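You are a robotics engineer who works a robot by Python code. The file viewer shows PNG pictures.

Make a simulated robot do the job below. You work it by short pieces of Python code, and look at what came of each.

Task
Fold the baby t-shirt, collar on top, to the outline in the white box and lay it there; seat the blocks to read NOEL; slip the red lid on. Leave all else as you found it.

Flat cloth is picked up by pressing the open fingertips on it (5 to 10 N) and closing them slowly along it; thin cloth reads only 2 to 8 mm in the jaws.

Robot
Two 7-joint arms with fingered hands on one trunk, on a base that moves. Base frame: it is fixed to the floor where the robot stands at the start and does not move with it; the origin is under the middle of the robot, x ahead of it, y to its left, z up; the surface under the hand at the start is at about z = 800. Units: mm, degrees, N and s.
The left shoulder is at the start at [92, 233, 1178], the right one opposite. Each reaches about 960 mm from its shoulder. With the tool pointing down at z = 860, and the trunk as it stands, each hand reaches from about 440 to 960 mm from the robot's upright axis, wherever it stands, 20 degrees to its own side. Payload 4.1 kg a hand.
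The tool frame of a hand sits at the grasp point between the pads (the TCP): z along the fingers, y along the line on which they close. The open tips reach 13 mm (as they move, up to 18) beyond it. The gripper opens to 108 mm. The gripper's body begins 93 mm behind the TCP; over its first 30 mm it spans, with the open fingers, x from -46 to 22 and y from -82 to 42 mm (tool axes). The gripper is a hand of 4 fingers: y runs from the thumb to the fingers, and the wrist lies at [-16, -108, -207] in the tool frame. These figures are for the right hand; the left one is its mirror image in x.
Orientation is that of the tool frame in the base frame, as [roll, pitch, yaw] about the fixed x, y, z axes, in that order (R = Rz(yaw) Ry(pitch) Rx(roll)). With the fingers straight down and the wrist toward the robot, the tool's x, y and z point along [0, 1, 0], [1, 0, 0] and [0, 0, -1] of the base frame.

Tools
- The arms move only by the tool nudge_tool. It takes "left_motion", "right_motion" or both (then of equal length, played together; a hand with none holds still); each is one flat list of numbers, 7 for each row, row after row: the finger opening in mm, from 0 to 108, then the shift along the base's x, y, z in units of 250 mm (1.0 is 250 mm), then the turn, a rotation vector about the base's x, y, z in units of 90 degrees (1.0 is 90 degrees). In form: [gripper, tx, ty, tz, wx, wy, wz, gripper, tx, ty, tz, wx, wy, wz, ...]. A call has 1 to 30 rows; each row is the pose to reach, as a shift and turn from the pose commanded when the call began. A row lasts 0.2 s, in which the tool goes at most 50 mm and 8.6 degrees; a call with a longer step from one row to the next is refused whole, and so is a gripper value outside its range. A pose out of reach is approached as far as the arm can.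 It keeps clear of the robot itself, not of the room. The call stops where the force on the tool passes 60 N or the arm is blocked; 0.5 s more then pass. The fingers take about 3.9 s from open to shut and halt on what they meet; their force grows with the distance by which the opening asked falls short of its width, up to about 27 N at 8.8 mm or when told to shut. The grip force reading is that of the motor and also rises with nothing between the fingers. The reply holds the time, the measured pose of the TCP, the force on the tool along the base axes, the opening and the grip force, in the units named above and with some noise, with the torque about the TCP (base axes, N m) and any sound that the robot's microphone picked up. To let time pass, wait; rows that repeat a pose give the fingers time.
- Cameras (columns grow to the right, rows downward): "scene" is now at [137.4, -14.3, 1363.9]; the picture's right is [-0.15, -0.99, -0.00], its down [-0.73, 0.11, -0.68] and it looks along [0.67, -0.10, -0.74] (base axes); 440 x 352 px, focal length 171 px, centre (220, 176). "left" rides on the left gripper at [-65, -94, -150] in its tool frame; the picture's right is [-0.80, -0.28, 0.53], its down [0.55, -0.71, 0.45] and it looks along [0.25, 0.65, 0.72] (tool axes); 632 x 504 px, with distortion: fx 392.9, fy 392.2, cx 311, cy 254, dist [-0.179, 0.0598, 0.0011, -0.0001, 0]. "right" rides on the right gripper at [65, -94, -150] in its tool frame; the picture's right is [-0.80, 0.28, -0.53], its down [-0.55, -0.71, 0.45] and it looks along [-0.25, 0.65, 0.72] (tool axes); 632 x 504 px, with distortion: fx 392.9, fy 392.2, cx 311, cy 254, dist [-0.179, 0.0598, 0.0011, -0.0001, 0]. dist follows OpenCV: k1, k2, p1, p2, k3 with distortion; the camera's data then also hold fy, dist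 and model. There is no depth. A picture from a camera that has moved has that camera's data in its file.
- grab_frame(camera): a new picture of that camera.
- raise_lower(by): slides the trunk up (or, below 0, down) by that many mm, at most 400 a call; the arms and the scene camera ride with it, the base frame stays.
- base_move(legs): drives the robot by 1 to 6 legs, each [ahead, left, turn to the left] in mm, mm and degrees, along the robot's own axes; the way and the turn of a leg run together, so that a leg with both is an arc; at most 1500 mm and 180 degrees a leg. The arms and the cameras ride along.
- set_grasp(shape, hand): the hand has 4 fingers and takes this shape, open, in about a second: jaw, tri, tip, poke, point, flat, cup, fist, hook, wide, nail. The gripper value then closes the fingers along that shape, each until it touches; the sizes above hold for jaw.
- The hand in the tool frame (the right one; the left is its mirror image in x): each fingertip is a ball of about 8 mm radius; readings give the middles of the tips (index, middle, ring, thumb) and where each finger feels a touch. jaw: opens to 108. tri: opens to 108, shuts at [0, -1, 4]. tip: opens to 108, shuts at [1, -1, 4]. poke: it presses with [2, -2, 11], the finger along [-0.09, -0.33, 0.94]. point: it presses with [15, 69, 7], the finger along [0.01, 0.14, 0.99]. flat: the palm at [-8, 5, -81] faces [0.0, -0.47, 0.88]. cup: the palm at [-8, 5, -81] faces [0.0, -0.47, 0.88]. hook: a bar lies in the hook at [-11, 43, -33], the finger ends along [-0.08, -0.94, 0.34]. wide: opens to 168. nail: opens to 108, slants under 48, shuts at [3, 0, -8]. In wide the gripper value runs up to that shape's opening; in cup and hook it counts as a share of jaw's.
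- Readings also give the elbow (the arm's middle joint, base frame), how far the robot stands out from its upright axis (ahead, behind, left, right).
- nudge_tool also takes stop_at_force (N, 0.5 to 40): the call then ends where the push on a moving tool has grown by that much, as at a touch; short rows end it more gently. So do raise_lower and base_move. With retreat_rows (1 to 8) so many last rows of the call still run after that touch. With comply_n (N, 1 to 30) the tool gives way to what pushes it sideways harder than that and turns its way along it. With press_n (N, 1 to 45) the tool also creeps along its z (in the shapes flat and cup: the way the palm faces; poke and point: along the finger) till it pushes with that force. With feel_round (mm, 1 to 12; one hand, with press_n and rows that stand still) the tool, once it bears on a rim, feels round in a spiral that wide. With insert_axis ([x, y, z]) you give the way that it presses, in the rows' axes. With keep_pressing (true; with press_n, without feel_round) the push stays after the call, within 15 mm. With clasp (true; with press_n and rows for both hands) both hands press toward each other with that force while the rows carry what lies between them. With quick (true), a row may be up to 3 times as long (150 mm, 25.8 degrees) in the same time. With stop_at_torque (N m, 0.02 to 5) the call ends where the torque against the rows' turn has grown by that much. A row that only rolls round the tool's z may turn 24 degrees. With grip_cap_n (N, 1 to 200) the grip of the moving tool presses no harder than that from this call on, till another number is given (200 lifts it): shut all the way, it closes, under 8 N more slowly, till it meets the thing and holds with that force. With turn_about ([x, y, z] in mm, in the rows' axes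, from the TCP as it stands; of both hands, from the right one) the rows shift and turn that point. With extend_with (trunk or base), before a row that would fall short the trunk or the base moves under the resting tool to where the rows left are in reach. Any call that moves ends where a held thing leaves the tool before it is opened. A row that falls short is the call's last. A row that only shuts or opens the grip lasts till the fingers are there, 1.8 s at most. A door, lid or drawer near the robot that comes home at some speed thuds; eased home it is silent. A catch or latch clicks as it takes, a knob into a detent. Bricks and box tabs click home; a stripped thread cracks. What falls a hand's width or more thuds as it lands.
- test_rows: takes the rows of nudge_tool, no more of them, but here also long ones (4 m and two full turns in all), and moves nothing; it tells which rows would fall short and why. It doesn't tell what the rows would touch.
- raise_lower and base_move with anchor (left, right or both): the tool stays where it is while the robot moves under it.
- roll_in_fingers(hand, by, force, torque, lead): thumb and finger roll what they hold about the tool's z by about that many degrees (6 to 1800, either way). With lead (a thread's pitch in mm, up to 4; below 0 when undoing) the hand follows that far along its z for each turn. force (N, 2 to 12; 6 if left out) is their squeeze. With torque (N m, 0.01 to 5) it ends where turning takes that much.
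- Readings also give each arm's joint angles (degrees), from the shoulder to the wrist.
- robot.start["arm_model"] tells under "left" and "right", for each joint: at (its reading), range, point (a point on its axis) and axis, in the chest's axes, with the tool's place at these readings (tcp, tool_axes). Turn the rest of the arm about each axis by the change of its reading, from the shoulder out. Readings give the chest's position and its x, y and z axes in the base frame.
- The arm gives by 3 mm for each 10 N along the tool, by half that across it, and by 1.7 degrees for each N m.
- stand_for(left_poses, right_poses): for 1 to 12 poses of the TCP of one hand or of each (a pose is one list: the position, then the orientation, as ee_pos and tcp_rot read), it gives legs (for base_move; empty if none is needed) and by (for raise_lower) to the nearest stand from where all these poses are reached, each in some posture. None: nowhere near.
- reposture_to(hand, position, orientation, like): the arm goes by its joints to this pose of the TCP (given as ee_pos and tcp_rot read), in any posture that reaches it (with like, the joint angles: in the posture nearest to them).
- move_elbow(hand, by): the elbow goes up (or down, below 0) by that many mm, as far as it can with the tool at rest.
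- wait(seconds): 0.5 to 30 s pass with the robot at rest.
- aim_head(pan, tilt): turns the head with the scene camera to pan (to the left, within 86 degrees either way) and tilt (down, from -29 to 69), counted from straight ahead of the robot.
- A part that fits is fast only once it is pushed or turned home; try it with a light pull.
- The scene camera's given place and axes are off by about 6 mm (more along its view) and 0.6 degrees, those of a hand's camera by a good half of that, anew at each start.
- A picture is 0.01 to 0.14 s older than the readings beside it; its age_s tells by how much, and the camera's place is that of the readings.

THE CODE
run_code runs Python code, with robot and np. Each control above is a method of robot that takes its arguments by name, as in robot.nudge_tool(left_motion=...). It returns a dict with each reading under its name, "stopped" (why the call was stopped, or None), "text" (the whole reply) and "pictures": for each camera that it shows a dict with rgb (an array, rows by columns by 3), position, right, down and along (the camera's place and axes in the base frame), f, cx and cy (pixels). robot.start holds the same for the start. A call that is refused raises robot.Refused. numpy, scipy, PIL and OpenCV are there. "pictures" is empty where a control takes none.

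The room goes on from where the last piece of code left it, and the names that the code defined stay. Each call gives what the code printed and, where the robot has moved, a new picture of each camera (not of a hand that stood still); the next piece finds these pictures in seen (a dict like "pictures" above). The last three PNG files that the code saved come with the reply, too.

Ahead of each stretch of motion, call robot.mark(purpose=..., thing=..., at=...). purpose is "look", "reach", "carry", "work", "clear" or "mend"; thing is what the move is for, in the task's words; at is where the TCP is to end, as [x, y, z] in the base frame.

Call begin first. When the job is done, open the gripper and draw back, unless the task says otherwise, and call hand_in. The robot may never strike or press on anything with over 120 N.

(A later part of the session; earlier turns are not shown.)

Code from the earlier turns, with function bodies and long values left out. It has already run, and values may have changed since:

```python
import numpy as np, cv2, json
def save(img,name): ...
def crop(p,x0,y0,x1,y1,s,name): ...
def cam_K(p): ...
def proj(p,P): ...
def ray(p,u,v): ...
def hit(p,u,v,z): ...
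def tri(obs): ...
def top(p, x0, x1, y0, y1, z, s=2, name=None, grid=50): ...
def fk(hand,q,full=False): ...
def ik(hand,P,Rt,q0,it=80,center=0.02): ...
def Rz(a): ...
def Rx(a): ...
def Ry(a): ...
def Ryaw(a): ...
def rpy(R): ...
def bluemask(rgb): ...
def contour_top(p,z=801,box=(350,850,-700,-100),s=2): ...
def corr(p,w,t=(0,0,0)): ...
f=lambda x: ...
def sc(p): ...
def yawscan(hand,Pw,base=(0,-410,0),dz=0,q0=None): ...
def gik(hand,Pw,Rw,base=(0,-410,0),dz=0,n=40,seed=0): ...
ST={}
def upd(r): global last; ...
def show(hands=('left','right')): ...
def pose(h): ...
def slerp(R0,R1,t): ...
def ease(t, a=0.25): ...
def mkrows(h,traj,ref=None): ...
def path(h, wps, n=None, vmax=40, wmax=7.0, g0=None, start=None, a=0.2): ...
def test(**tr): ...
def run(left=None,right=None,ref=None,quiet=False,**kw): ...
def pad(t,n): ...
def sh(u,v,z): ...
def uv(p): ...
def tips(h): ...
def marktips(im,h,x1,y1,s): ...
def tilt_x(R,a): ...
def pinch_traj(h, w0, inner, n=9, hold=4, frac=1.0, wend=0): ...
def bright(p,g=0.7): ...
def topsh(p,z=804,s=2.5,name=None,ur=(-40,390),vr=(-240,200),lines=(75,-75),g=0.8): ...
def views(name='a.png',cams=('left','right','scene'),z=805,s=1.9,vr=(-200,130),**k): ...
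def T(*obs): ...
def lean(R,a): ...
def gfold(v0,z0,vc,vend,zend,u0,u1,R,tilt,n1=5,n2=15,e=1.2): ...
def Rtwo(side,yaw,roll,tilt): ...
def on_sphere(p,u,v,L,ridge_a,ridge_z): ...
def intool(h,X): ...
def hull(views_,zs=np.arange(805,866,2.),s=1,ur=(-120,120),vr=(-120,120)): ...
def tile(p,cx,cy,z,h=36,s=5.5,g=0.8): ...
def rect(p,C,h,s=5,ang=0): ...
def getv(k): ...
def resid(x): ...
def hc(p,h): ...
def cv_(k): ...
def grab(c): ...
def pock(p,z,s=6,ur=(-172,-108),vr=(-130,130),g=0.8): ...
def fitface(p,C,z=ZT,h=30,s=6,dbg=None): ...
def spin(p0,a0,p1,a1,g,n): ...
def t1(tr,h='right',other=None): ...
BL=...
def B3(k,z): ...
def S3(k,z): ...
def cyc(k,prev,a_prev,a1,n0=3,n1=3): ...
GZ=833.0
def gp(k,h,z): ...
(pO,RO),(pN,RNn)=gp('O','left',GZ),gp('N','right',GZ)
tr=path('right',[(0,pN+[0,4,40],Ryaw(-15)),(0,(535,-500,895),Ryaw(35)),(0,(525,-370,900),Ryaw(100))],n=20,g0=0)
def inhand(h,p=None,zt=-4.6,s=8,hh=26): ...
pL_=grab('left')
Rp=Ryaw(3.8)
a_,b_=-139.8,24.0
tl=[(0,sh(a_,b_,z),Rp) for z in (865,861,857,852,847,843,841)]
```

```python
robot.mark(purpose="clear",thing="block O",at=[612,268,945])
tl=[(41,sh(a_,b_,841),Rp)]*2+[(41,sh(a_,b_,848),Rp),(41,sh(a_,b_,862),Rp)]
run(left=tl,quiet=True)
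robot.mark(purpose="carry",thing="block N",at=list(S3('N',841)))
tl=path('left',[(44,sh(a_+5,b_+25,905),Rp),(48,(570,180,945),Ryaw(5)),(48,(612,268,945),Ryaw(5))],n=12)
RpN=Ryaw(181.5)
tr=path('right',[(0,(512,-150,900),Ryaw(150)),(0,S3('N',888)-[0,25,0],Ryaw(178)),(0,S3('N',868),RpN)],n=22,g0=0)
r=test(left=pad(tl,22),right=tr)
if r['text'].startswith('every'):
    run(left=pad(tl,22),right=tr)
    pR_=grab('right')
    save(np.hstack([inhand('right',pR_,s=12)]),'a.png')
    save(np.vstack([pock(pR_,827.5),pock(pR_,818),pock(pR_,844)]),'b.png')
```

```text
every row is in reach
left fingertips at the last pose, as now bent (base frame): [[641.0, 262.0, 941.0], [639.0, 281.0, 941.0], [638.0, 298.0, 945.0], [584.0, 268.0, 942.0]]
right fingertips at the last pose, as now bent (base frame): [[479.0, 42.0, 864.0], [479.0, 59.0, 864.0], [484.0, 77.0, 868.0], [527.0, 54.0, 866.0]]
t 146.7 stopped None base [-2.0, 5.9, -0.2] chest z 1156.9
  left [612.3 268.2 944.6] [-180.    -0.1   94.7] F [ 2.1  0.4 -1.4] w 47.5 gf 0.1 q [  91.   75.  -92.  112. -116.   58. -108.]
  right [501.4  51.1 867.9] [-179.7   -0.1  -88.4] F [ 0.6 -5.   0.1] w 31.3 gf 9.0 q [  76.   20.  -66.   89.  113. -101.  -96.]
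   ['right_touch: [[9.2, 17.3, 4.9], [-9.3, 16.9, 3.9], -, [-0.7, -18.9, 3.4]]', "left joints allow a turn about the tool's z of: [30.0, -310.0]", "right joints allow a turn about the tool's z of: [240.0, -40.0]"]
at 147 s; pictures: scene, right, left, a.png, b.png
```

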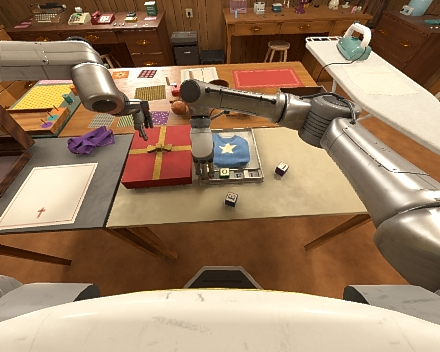

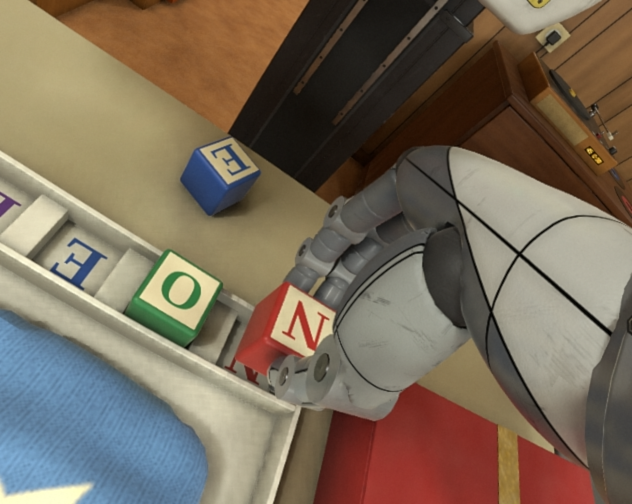

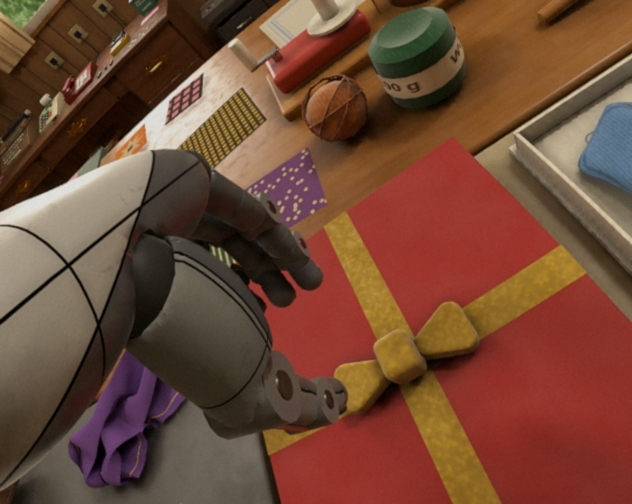

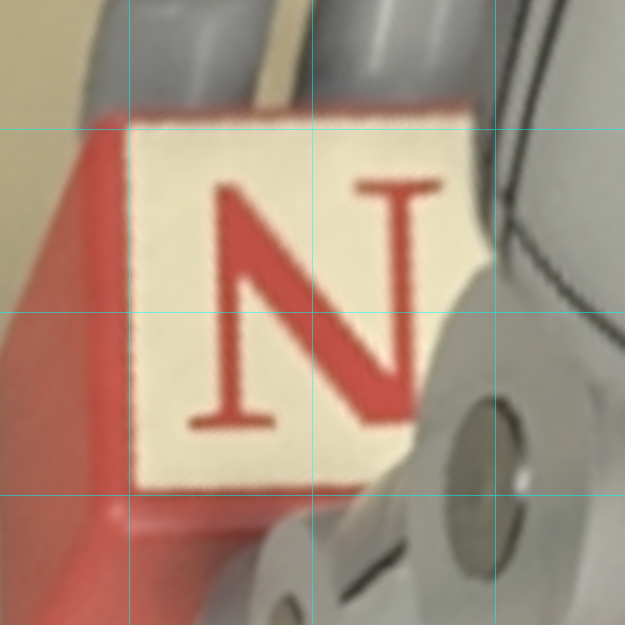

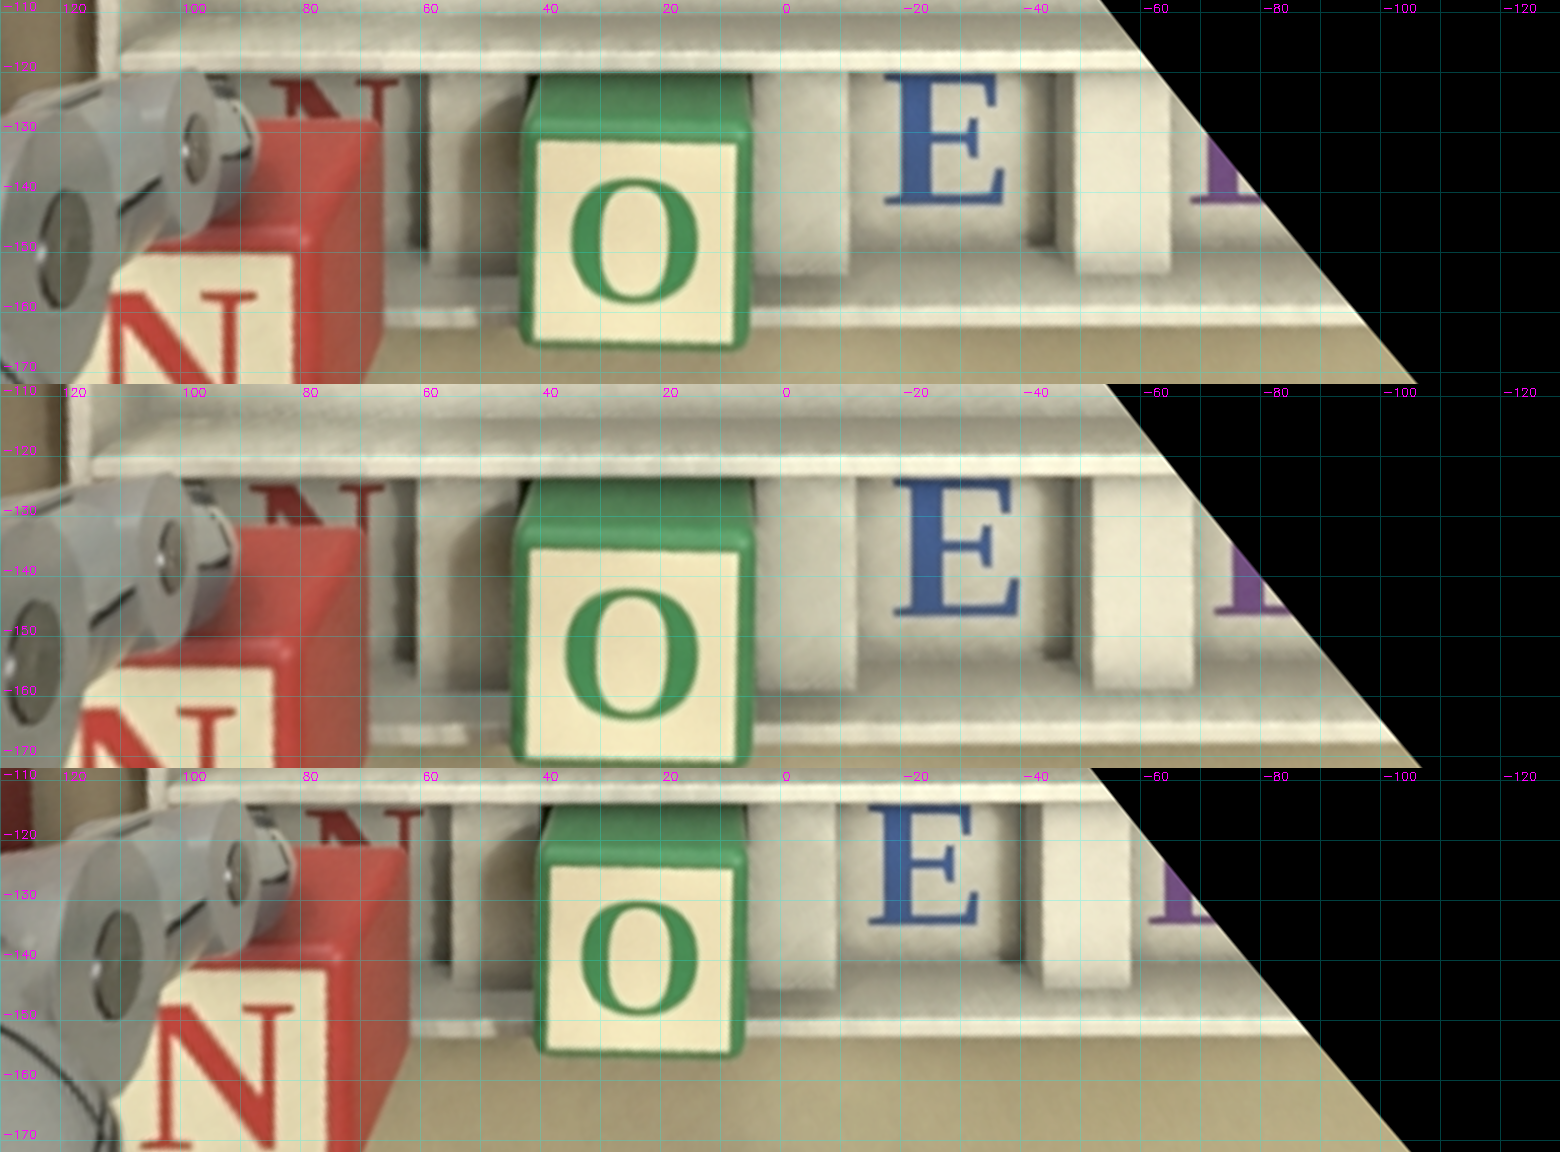

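```python
dbg=[]; print('E',fitface(pR_,BL['E'][0],dbg=dbg)); save(dbg[0],'a.png')
P14={'left':grab('left'),'right':pR_}
a_,b_=-138.9,80.0; Rp=Ryaw(181.7)
run(right=[(0,sh(a_,b_,z),Rp) for z in (865,861,857,852,847,843,841)],stop_at_force=5)
```

```text
E (array([403.3, -28.7]), np.float64(-20.358337418964837), array([31.2, 31. ]))
t 148.6 stopped None base [-2.1, 5.9, -0.2] chest z 1156.9
  right [504.4  49.8 842.1] [179.7  -0.2 -87.9] F [ 1.5 -0.6  0.6] w 29.9 gf 9.0 q [  74.   19.  -67.   87.  111. -101.  -98.]
   ['right_touch: [[8.9, 16.8, 4.2], [-8.8, 16.9, 3.9], -, [0.0, -18.7, 2.9]]', "right joints allow a turn about the tool's z of: [190.0, -90.0]"]
at 149 s; pictures: scene, right, a.png
```

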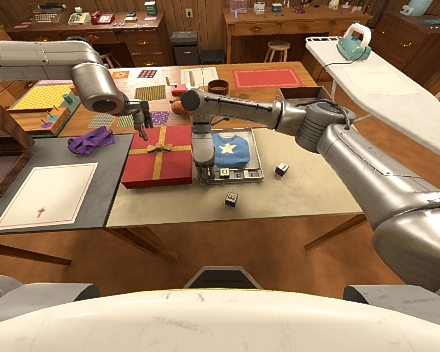

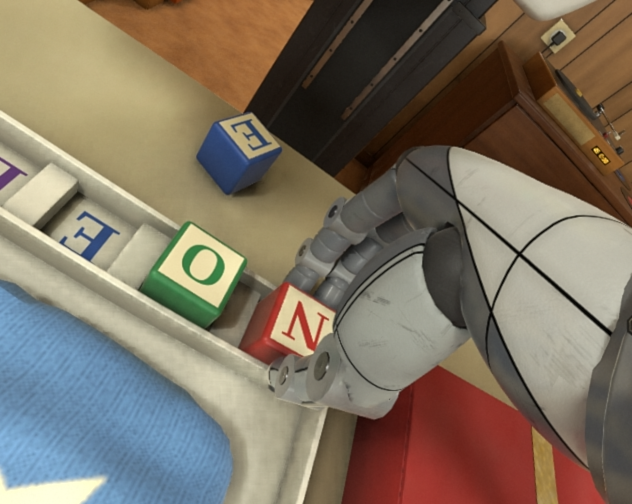

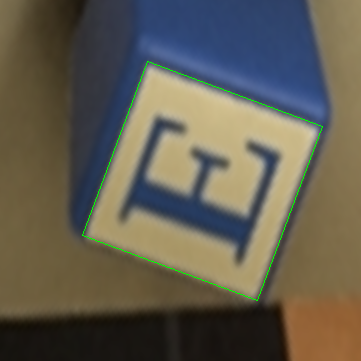

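```python
BL['E']=(np.array([403.3,-28.7]),69.6)
pE,RE=gp('E','right',GZ)
t0=[(41,sh(a_,b_,841),Rp)]*2+[(41,sh(a_,b_,848),Rp),(41,sh(a_,b_,862),Rp)]
tr=path('right',[(44,sh(a_-12,b_-8,886),Ryaw(170)),(48,(430,-8,888),Ryaw(100)),(48,pE+[0,0,36],RE)],start=(t0[-1][1],Rp),g0=41,n=18)
print(t1(t0+tr+[(48,pE,RE),(30,pE+[0,0,55],RE),(30,S3('E',885),Ryaw(30)),(30,S3('E',868),Ryaw(3)),(30,S3('E',841),Ryaw(3))]))
robot.mark(purpose="clear",thing="block N",at=list(sh(a_,b_,862)))
run(right=t0,quiet=True)
robot.mark(purpose="reach",thing="block E",at=list(pE))
run(right=tr)
dbg=[]; p=grab('right'); print('E',fitface(p,BL['E'][0],dbg=dbg)); save(dbg[0],'a.png')
```

```text
every row is in reach
t 154.3 stopped None base [-2.1, 5.8, -0.2] chest z 1157.3
  right [403.8 -27.9 868.3] [-180.    -0.1  159.4] F [1.1 1.1 1.1] w 46.4 gf 0.0 q [  18.    7.  -29.  144.   38. -115.   -5.]
   ["right joints allow a turn about the tool's z of: [0.0, -240.0]"]
E (array([409.6, -28.2]), np.float64(-19.983110545602862), array([33.4, 42.3]))
at 154 s; pictures: scene, right, a.png
```

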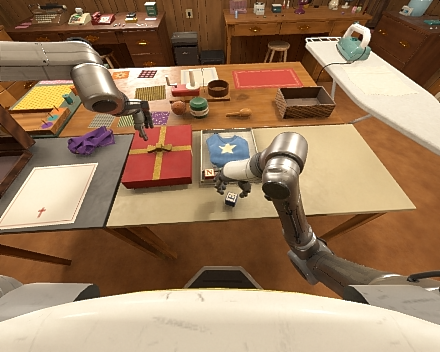

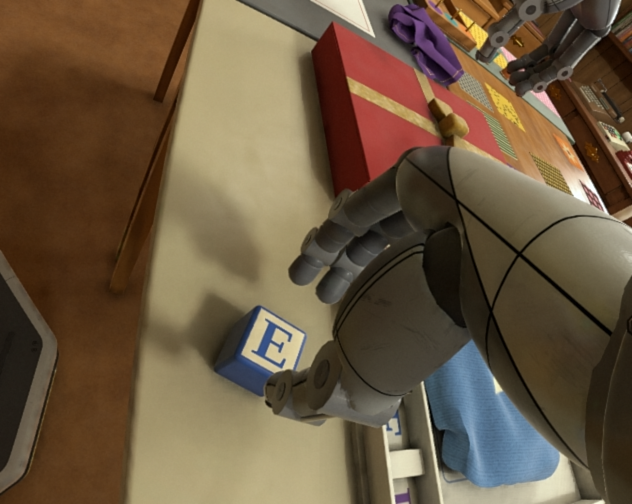

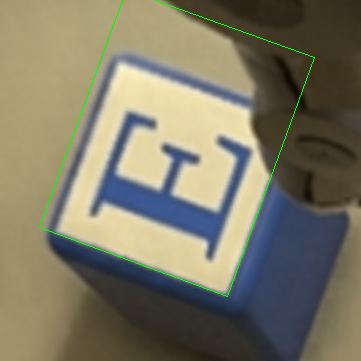

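```python
print(ST['right_elbow'],ST['chest position'])
ch=np.array(ST['chest position']); q=np.array(ST['right_joint angles'])
print(fk('right',q,True)[2]+ch)
for P,a in [(pE,69.6),(pE+[0,0,50],69.6),(S3('E',885),30),(S3('E',868),3),(S3('E',841),3)]:
    q,ep,er,mg=ik('right',P-ch,Ryaw(a),q,60,center=0.002); print(q,round(ep,1),round(er,1),fk('right',q,True)[2][3]+ch)
```

```text
[215.0, -255.0, 801.0] [5.0, 8.3, 1157.3]
[[  70.9 -155.9 1158. ]
 [  77.3 -229.2 1159.1]
 [ 111.7 -241.2 1050.3]
 [ 217.4 -251.7  802.1]
 [ 267.9 -196.3  883.1]
 [ 378.8 -131.4 1078.4]
 [ 390.5 -100.5 1034.4]]
[  16.    17.4  -35.   142.2   39.1 -101.8   -2.1] 0.0 0.0 [ 208.2 -320.5  809.7]
[  24.2   21.1  -34.2  143.    46.9 -104.4    8.3] 18.5 3.3 [ 261.7 -337.6  839.6]
[  29.2   22.4  -36.7  135.8   24.9 -104.4   34. ] 0.0 0.0 [ 291.5 -339.6  859. ]
[  29.6   18.2  -45.4  132.3    6.  -114.    55.9] 1.1 0.3 [ 291.  -309.5  849.2]
[  27.7   20.4  -48.2  130.6    4.9 -109.5   57.7] 0.0 0.0 [ 278.8 -324.6  845.5]
at 154 s; pictures: none, as the robot has not moved
```

```python
upd(robot.move_elbow(hand='right',by=190)); show(['right']); print(ST['right_elbow'])
tr=path('right',[(48,pE,RE)],n=5)
print(t1(tr+[(30,pE+[0,0,55],RE),(30,S3('E',885),Ryaw(30)),(30,S3('E',868),Ryaw(3)),(30,S3('E',841),Ryaw(3))]))
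run(right=tr+[(0,pE,RE)]*2,grip_cap_n=9); print(ST['right_elbow'])
```

```text
t 154.8 stopped None base [-2.1, 5.9, -0.2] chest z 1157.3
  right [404.  -27.8 868.2] [-179.9   -0.1  159.5] F [0.8 0.9 0.5] w 46.4 gf 0.0 q [  18.    7.  -29.  144.   38. -115.   -5.]
   ['right hand out of reach, approached as far as the arm can: row 1']
[215.0, -255.0, 801.0]
right hand would fall short: row 6 (row 6: joint 4, 6 at its end (1 is at the shoulder); short by 25.0 mm and 0.0 degrees; another posture of the arm reaches the last pose; with extend_with the robot looks for a place from which the rows are in reach)
t 157.9 stopped None base [-2.0, 5.9, -0.2] chest z 1157.6
  right [401.7 -28.9 834. ] [-179.9   -0.1  159.5] F [-0.9  2.7  0.3] w 31.7 gf 9.7 q [  15.   14.  -34.  143.   37. -105.   -4.]
   ['left_mean force: [1.87, 2.1, -1.55]', 'right_mean force: [-0.9, 2.86, 0.49]', 'right_touch: [[9.2, 16.4, 3.2], [-8.8, 16.8, 3.2], -, [-2.5, -18.5, 3.3]]', "right joints allow a turn about the tool's z of: [70.0, -260.0]"]
[199.0, -302.0, 802.0]
at 158 s; pictures: scene, right
```

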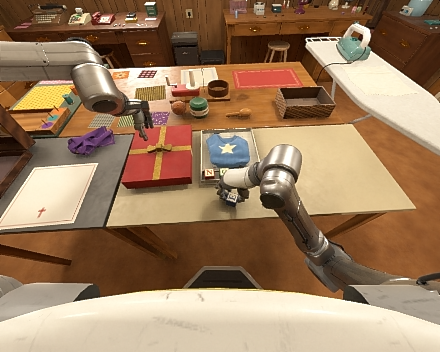

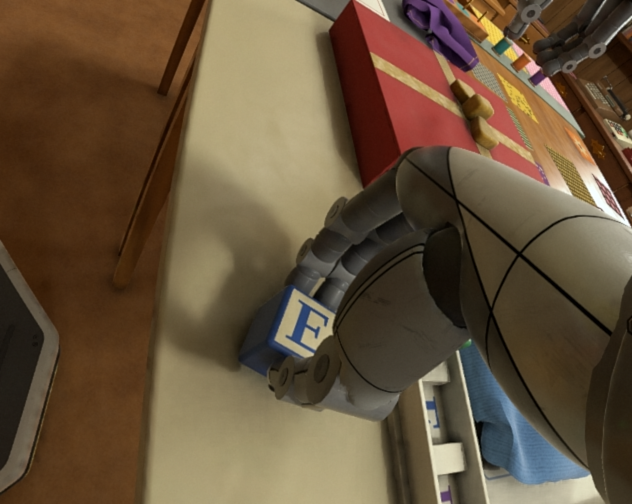

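```python
robot.mark(purpose="carry",thing="block E",at=list(S3('E',841)))
upd(robot.raise_lower(by=75)); show(['right']); print(ST['right_elbow'])
ch=np.array(ST['chest position']); q=np.array(ST['right_joint angles'])
tr=path('right',[(0,(470,-48,900),Ryaw(25)),(0,S3('E',886)-[6,0,0],Ryaw(5)),(0,S3('E',868),Ryaw(3))],n=15,g0=0)
for g,P,R in tr[2::3]+[(0,S3('E',841),Ryaw(3))]:
    q,ep,er,mg=ik('right',P-ch,R,q,60,center=0.002); print(q,round(ep,1),round(er,1),fk('right',q,True)[2][3]+ch)
print(t1(tr+[(30,S3('E',841),Ryaw(3))]))
```

```text
t 159.3 stopped None base [-2.1, 5.9, -0.2] chest z 1232.2
  right [401.4 -28.8 908.6] [-179.9   -0.1  159.5] F [0.6 2.  0.4] w 31.7 gf 8.7 q [  15.   14.  -34.  143.   37. -105.   -4.]
   ['right_touch: [[8.9, 16.8, 4.0], [-8.7, 16.5, 3.9], -, [-0.9, -18.7, 3.2]]']
[199.0, -303.0, 876.0]
[ 16.9  19.4 -37.8 142.1  33.5 -99.6   6.3] 0.0 0.0 [ 214.1 -332.1  889.7]
[ 17.9  20.  -41.5 140.   21.6 -98.9  20.3] 0.0 0.0 [ 219.6 -334.   892.5]
[  18.8   18.4  -43.7  136.1   10.4 -101.1   32.7] 0.0 0.0 [ 224.7 -321.9  891.1]
[  19.2   15.2  -43.9  130.5    0.2 -104.3   42.9] 0.0 0.0 [ 227.2 -301.   887.2]
[  18.2   13.8  -44.5  125.    -4.7 -102.1   47.5] 0.0 0.0 [ 219.8 -292.4  882.5]
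[ 16.1  14.7 -45.7 122.3  -5.9 -97.4  48.3] 0.0 0.0 [ 205.6 -299.1  878.4]
every row is in reach
at 159 s; pictures: scene, right, left
```

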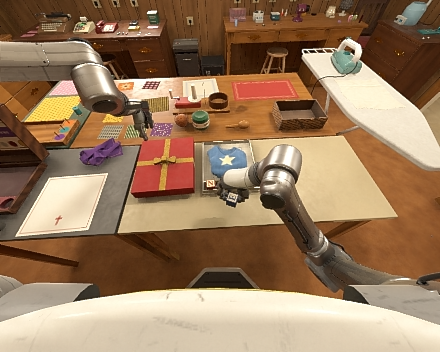

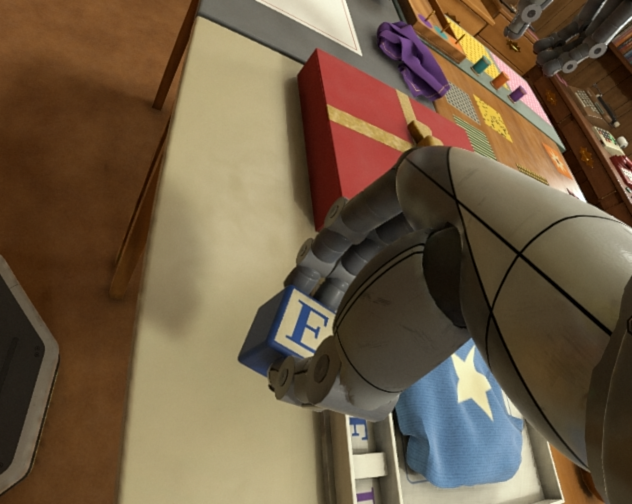

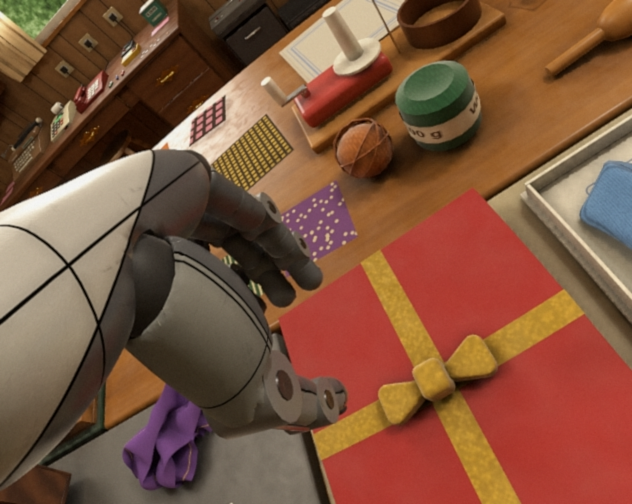

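```python
P15={'left':hc(seen['left'],'left')}
run(right=tr); print(ST['right_elbow'])
pR_=grab('right')
save(np.hstack([inhand('right',pR_,zt=-3.6,s=12)]),'a.png')
save(np.vstack([pock(pR_,827.5),pock(pR_,818),pock(pR_,844)]),'b.png')
```

```text
t 162.8 stopped None base [-2.1, 5.9, -0.2] chest z 1232.0
  right [508.  -60.5 868.6] [179.6   0.3  93.4] F [-1.7  5.5  0.9] w 29.5 gf 9.0 q [  18.   13.  -45.  125.   -6. -102.   47.]
   ['right_touch: [[9.0, 17.1, 5.2], [-9.7, 16.6, 4.9], -, [-2.2, -18.4, 3.1]]', "right joints allow a turn about the tool's z of: [30.0, -270.0]"]
[217.0, -292.0, 881.0]
at 163 s; pictures: scene, right, a.png, b.png
```

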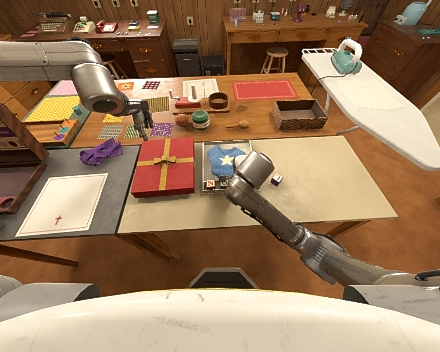

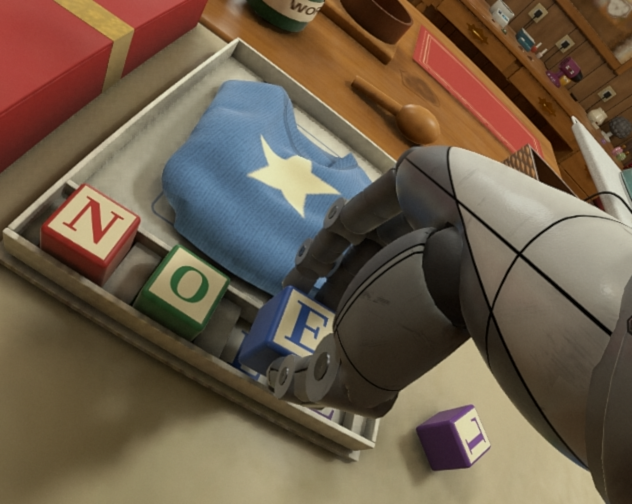

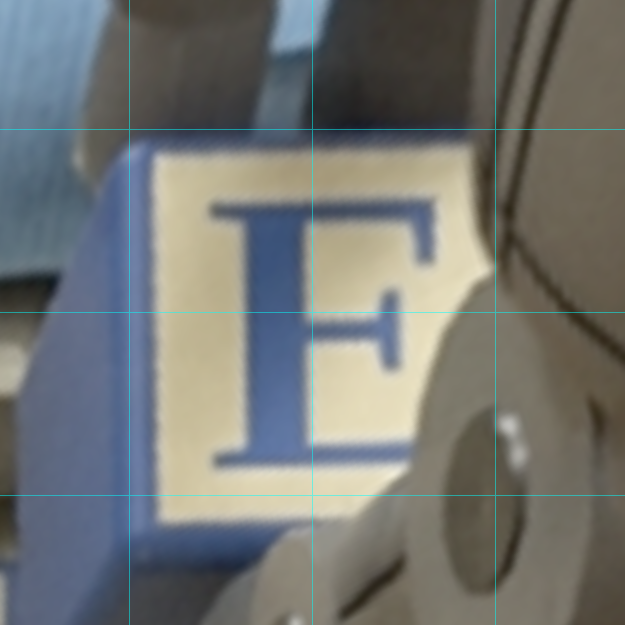

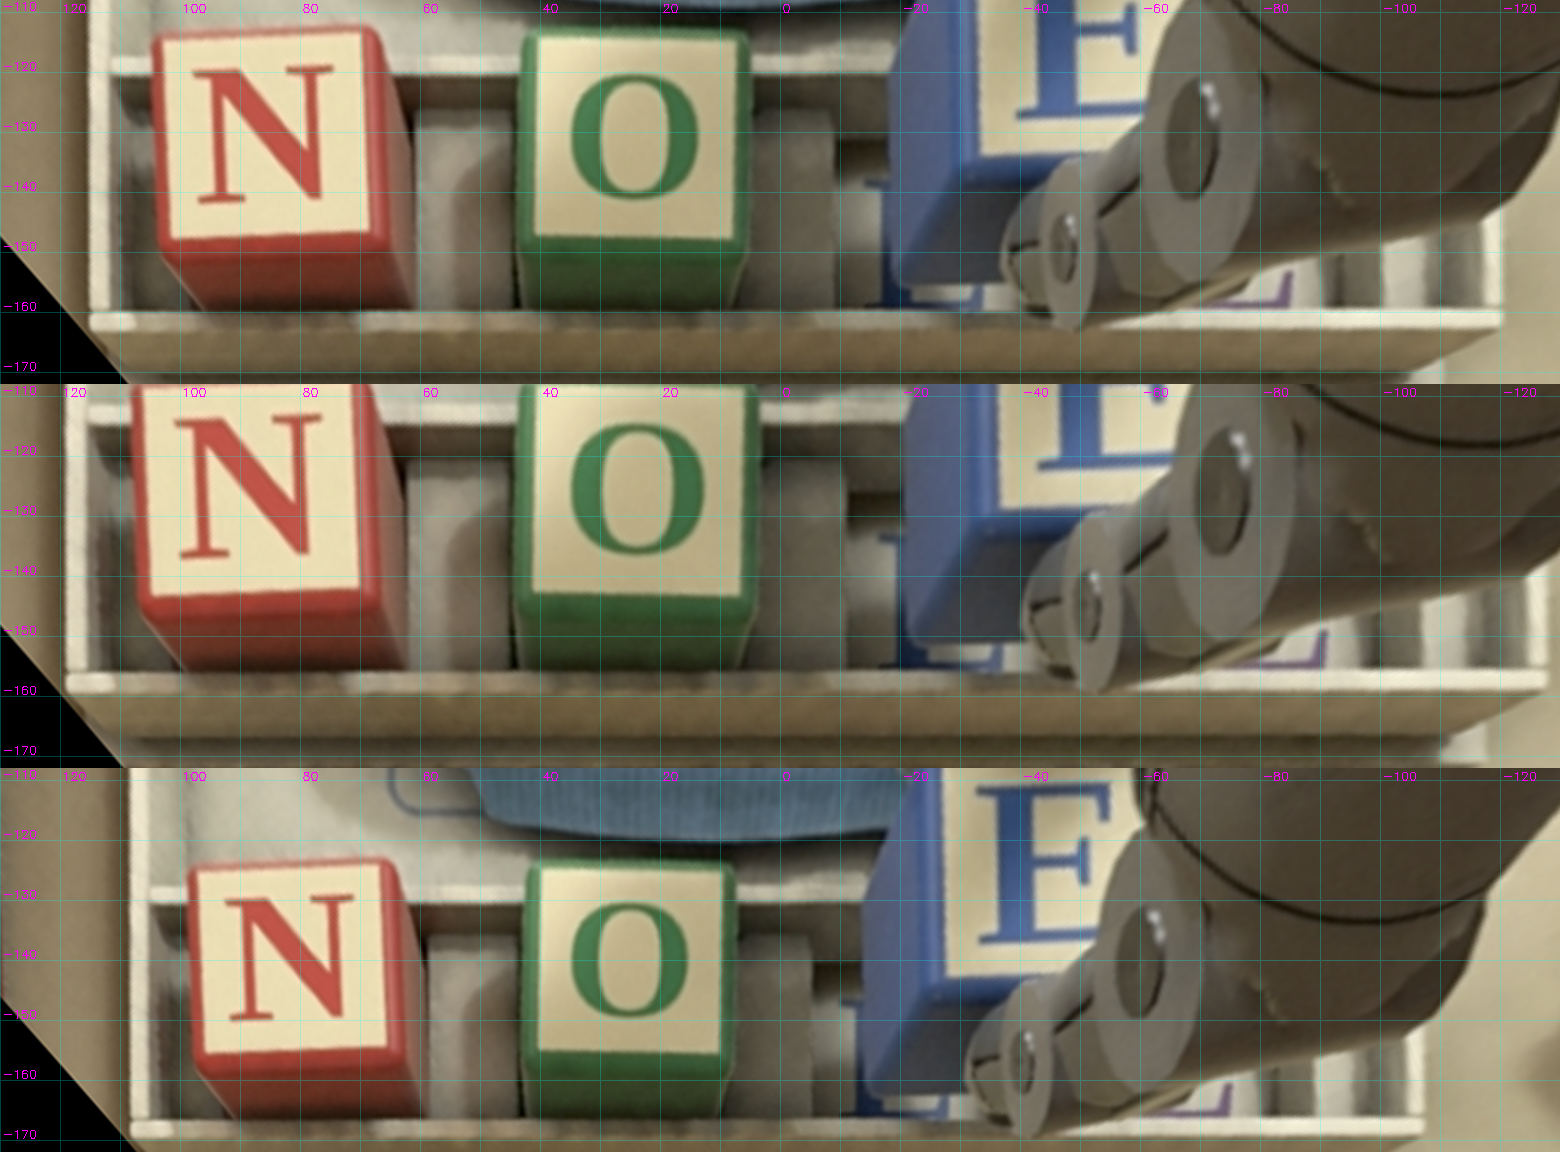

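```python
a_,b_=-137.7,-28.2; Rp=Ryaw(2.2)
run(right=[(0,sh(a_,b_,z),Rp) for z in (867,864,861,857,852,847,843.5,841.5)],stop_at_force=5)
```

```text
t 164.9 stopped None base [-2.0, 5.9, -0.2] chest z 1232.0
  right [510.5 -57.9 840.9] [-179.8   -0.2   92. ] F [ 0.7  0.2 -1.3] w 29.2 gf 9.3 q [ 16.  13. -46. 122.  -7. -98.  48.]
   ['right_touch: [[8.9, 16.5, 4.4], [-9.9, 16.8, 4.2], -, [-2.6, -19.2, 3.0]]', "right joints allow a turn about the tool's z of: [40.0, -270.0]"]
at 165 s; pictures: scene, right
```

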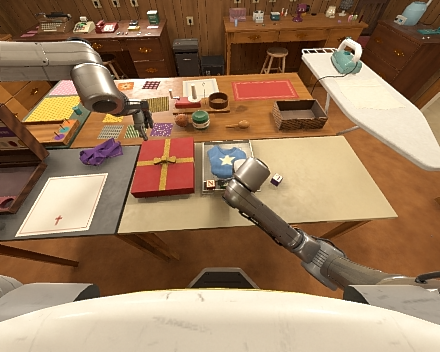

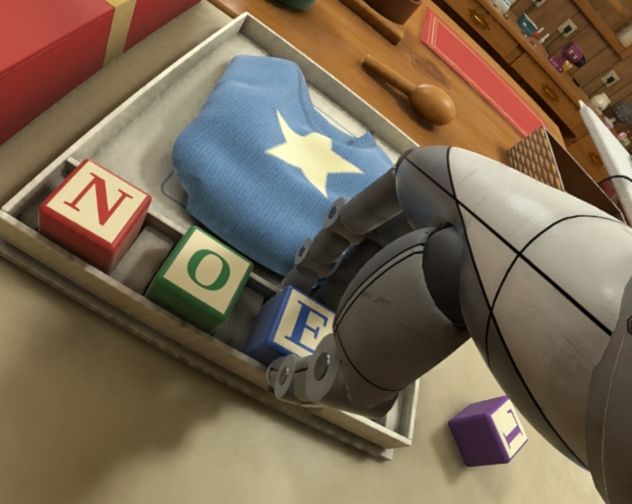

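```python
pLb,RLb=gp('L','right',GZ)
t0=[(41,sh(a_,b_,841),Rp)]*2+[(41,sh(a_,b_,848),Rp),(41,sh(a_,b_,862),Rp)]
tr=path('right',[(44,sh(a_,b_-12,884),Ryaw(15)),(48,(530,-200,890),Ryaw(105)),(48,pLb+[0,0,40],RLb)],start=(t0[-1][1],Rp),g0=41,n=21)
res=t1(t0+tr+[(48,pLb,RLb),(30,pLb+[0,0,55],RLb),(30,S3('L',885),Ryaw(70)),(30,S3('L',868),Ryaw(3)),(30,S3('L',841),Ryaw(3))]); print(res)
if res.startswith('every'):
    robot.mark(purpose="clear",thing="block E",at=list(sh(a_,b_,862)))
    run(right=t0,quiet=True)
    robot.mark(purpose="reach",thing="block L",at=list(pLb))
    run(right=tr); print(ST['right_elbow'])
    dbg=[]; p=grab('right'); print('L',fitface(p,BL['L'][0],dbg=dbg)); save(dbg[0],'a.png')
```

```text
every row is in reach
t 171.3 stopped None base [-2.0, 5.9, -0.2] chest z 1232.5
  right [ 531.8 -228.4  872.8] [ 179.6    0.2 -132.8] F [ 1.3 -6.8  0.3] w 45.4 gf 0.1 q [ 43.  49. -39. 100. 103. -99. -84.]
   ["right joints allow a turn about the tool's z of: [200.0, -120.0]"]
[329.0, -477.0, 1073.0]
L (array([ 532.9, -228.2]), np.float64(-42.184439430931036), array([31.5, 30.8]))
at 171 s; pictures: scene, right, a.png
```

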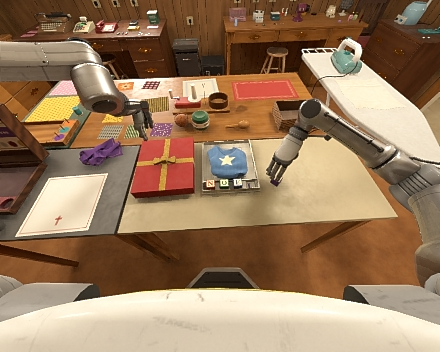

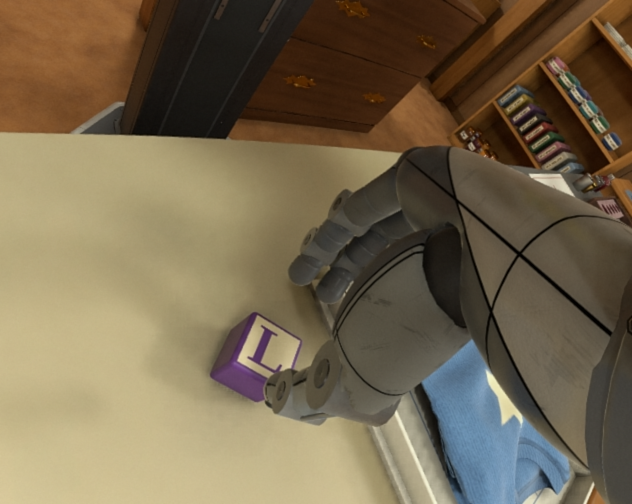

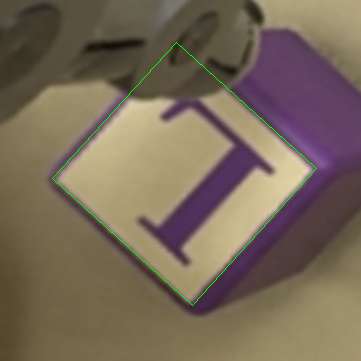

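```python
BL['L']=(np.array([532.4,-227.9]),137.4); pLb,RLb=gp('L','right',GZ)
run(right=path('right',[(48,pLb,RLb)],n=5)+[(0,pLb,RLb)]*2,grip_cap_n=9)
if 25<ST['right_width']<36:
    robot.mark(purpose="carry",thing="block L",at=list(S3('L',841)))
    tr=path('right',[(0,pLb+[0,0,42],Ryaw(125)),(0,(518,-160,888),Ryaw(60)),(0,S3('L',882),Ryaw(8)),(0,S3('L',868),Ryaw(2.5))],n=24,g0=0)
    print(t1(tr+[(0,S3('L',841),Ryaw(3))]))
    run(right=tr); print(ST['right_elbow'])
    pR_=grab('right')
    save(np.hstack([inhand('right',pR_,zt=-4.6,s=12)]),'a.png')
    save(np.vstack([pock(pR_,827.5),pock(pR_,818),pock(pR_,844)]),'b.png')
```

```text
t 174.3 stopped None base [-2.0, 5.9, -0.2] chest z 1232.5
  right [ 532.5 -228.   832.8] [-179.8    0.2 -132.3] F [ 3.6 -6.4 -1.4] w 29.2 gf 9.6 q [ 41.  47. -42.  98.  99. -97. -88.]
   ['left_mean force: [0.59, 1.08, 0.07]', 'right_mean force: [3.7, -6.31, -1.42]', 'right_touch: [[9.2, 17.4, 4.4], [-8.9, 17.3, 4.6], -, [-2.3, -19.2, 3.0]]', "right joints allow a turn about the tool's z of: [210.0, -120.0]"]
every row is in reach
t 179.5 stopped None base [-2.1, 5.9, -0.2] chest z 1232.5
  right [ 511.1 -115.9  868. ] [-179.9    0.    92.4] F [ 1.2 -0.5 -1.3] w 28.4 gf 9.2 q [ 20.  26. -45. 130.   4. -99.  54.]
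   ['right_touch: [[9.8, 16.9, 4.5], [-9.1, 16.9, 5.1], -, [-2.1, -19.4, 2.3]]', "right joints allow a turn about the tool's z of: [40.0, -270.0]"]
[225.0, -373.0, 909.0]
at 180 s; pictures: scene, right, a.png, b.png
```

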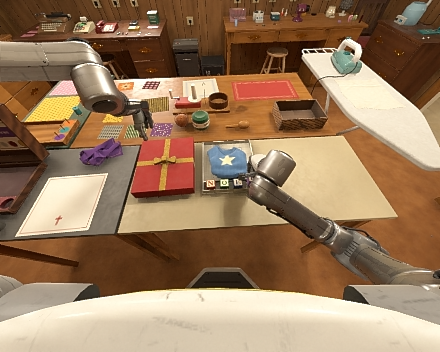

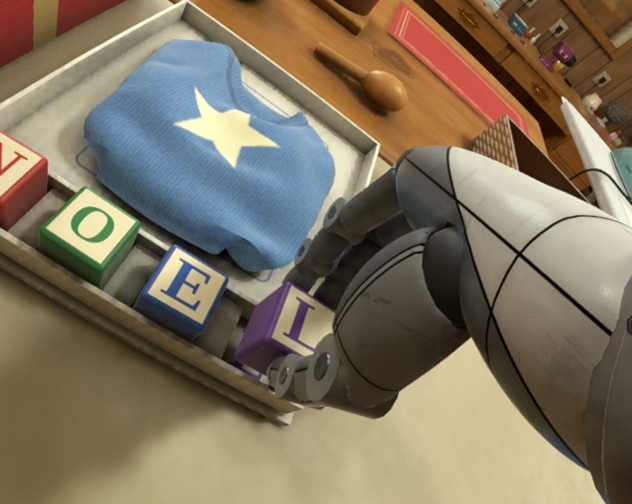

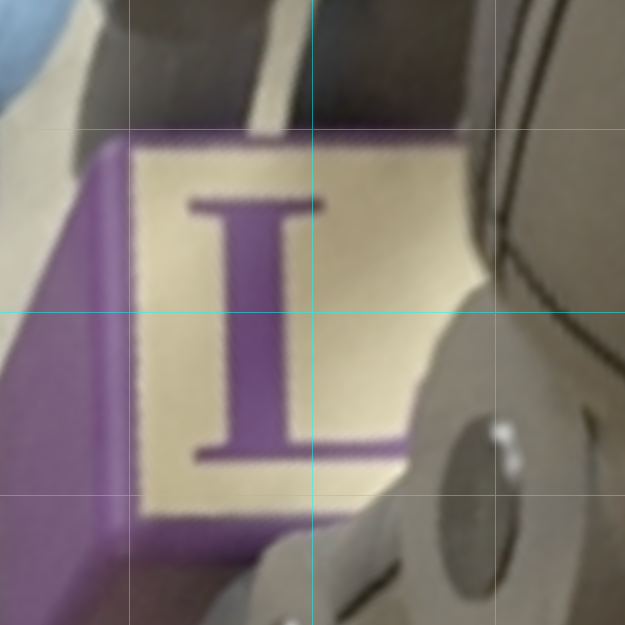

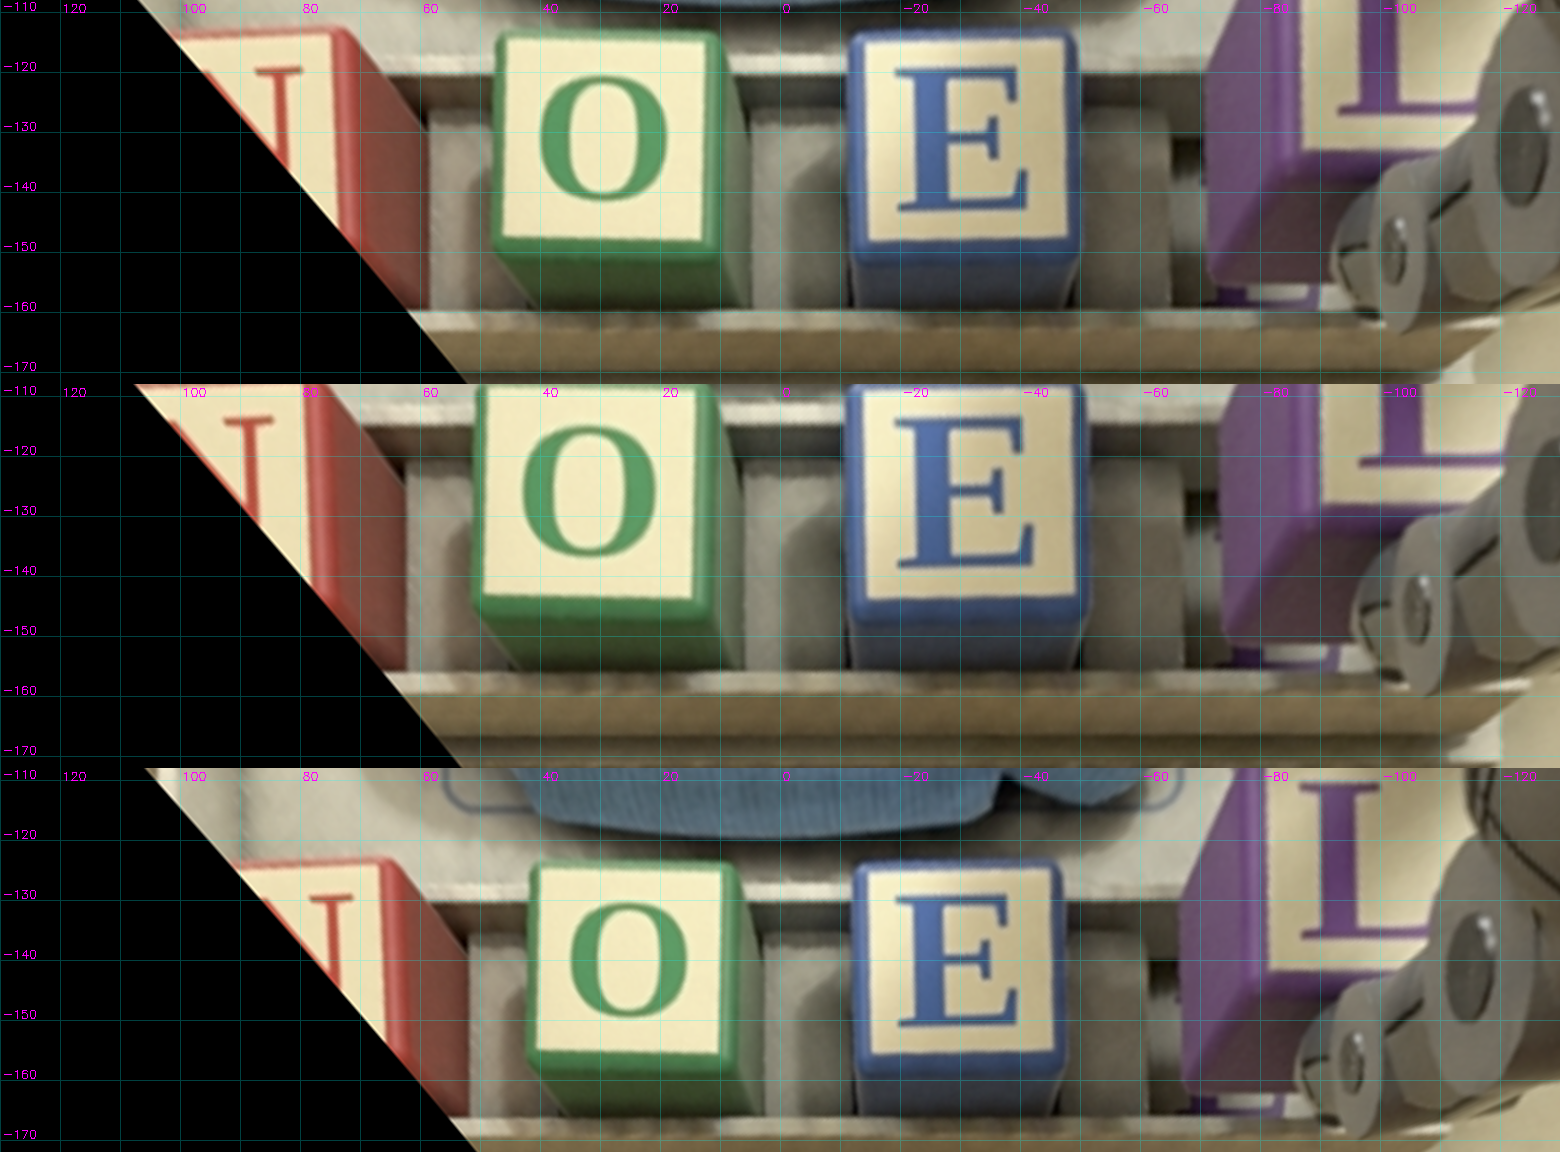

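```python
P16={'right':pR_}
a_,b_=-138.3,-86.0; Rp=Ryaw(2.1)
run(right=[(0,sh(a_,b_,z),Rp) for z in (866,862,857,852,847,843.5,841)],stop_at_force=5)
```

```text
t 181.1 stopped stopped in row 5 (right hand): the force on the tool changed by as much as was asked; the commanded pose now lies on the row's line, as far along as the tool got base [-2.0, 5.9, -0.2] chest z 1232.5
  right [ 512.3 -115.6  856.6] [-179.8    0.1   92. ] F [-0.2  0.  -1.1] w 28.1 gf 8.6 q [ 19.  26. -46. 128.   2. -98.  54.]
   ['right_touch: [[9.4, 17.1, 4.1], [-9.4, 18.4, 4.0], -, [-1.8, -18.5, 4.2]]', "right joints allow a turn about the tool's z of: [50.0, -270.0]", "stopped in row 5 (right hand): the force on the tool changed by as much as was asked; the commanded pose now lies on the row's line, as far along as the tool got"]
at 181 s; pictures: scene, right
```

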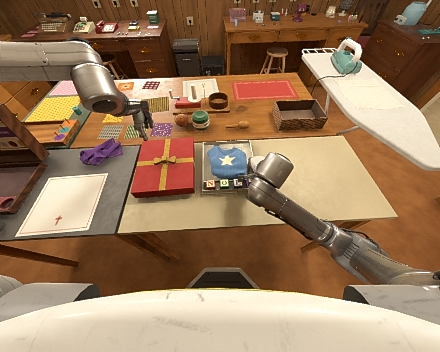

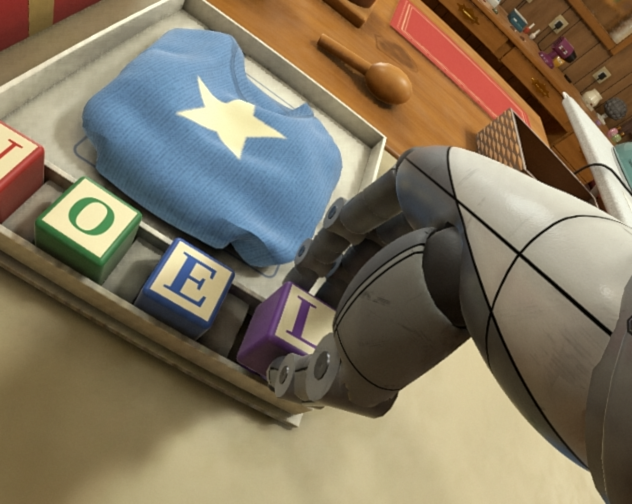

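```python
pR_=grab('right')
save(np.hstack([inhand('right',pR_,zt=-4.6,s=12)]),'a.png')
save(np.vstack([pock(pR_,827.5,s=10,vr=(-130,-10)),pock(pR_,818,s=10,vr=(-130,-10))]),'b.png')
crop(bright(pR_),190,250,360,430,6,'c.png')
print(uv(pose('right')[0]))
```

```text
[-138.9  -85.9]
at 181 s; pictures: a.png, b.png, c.png
```

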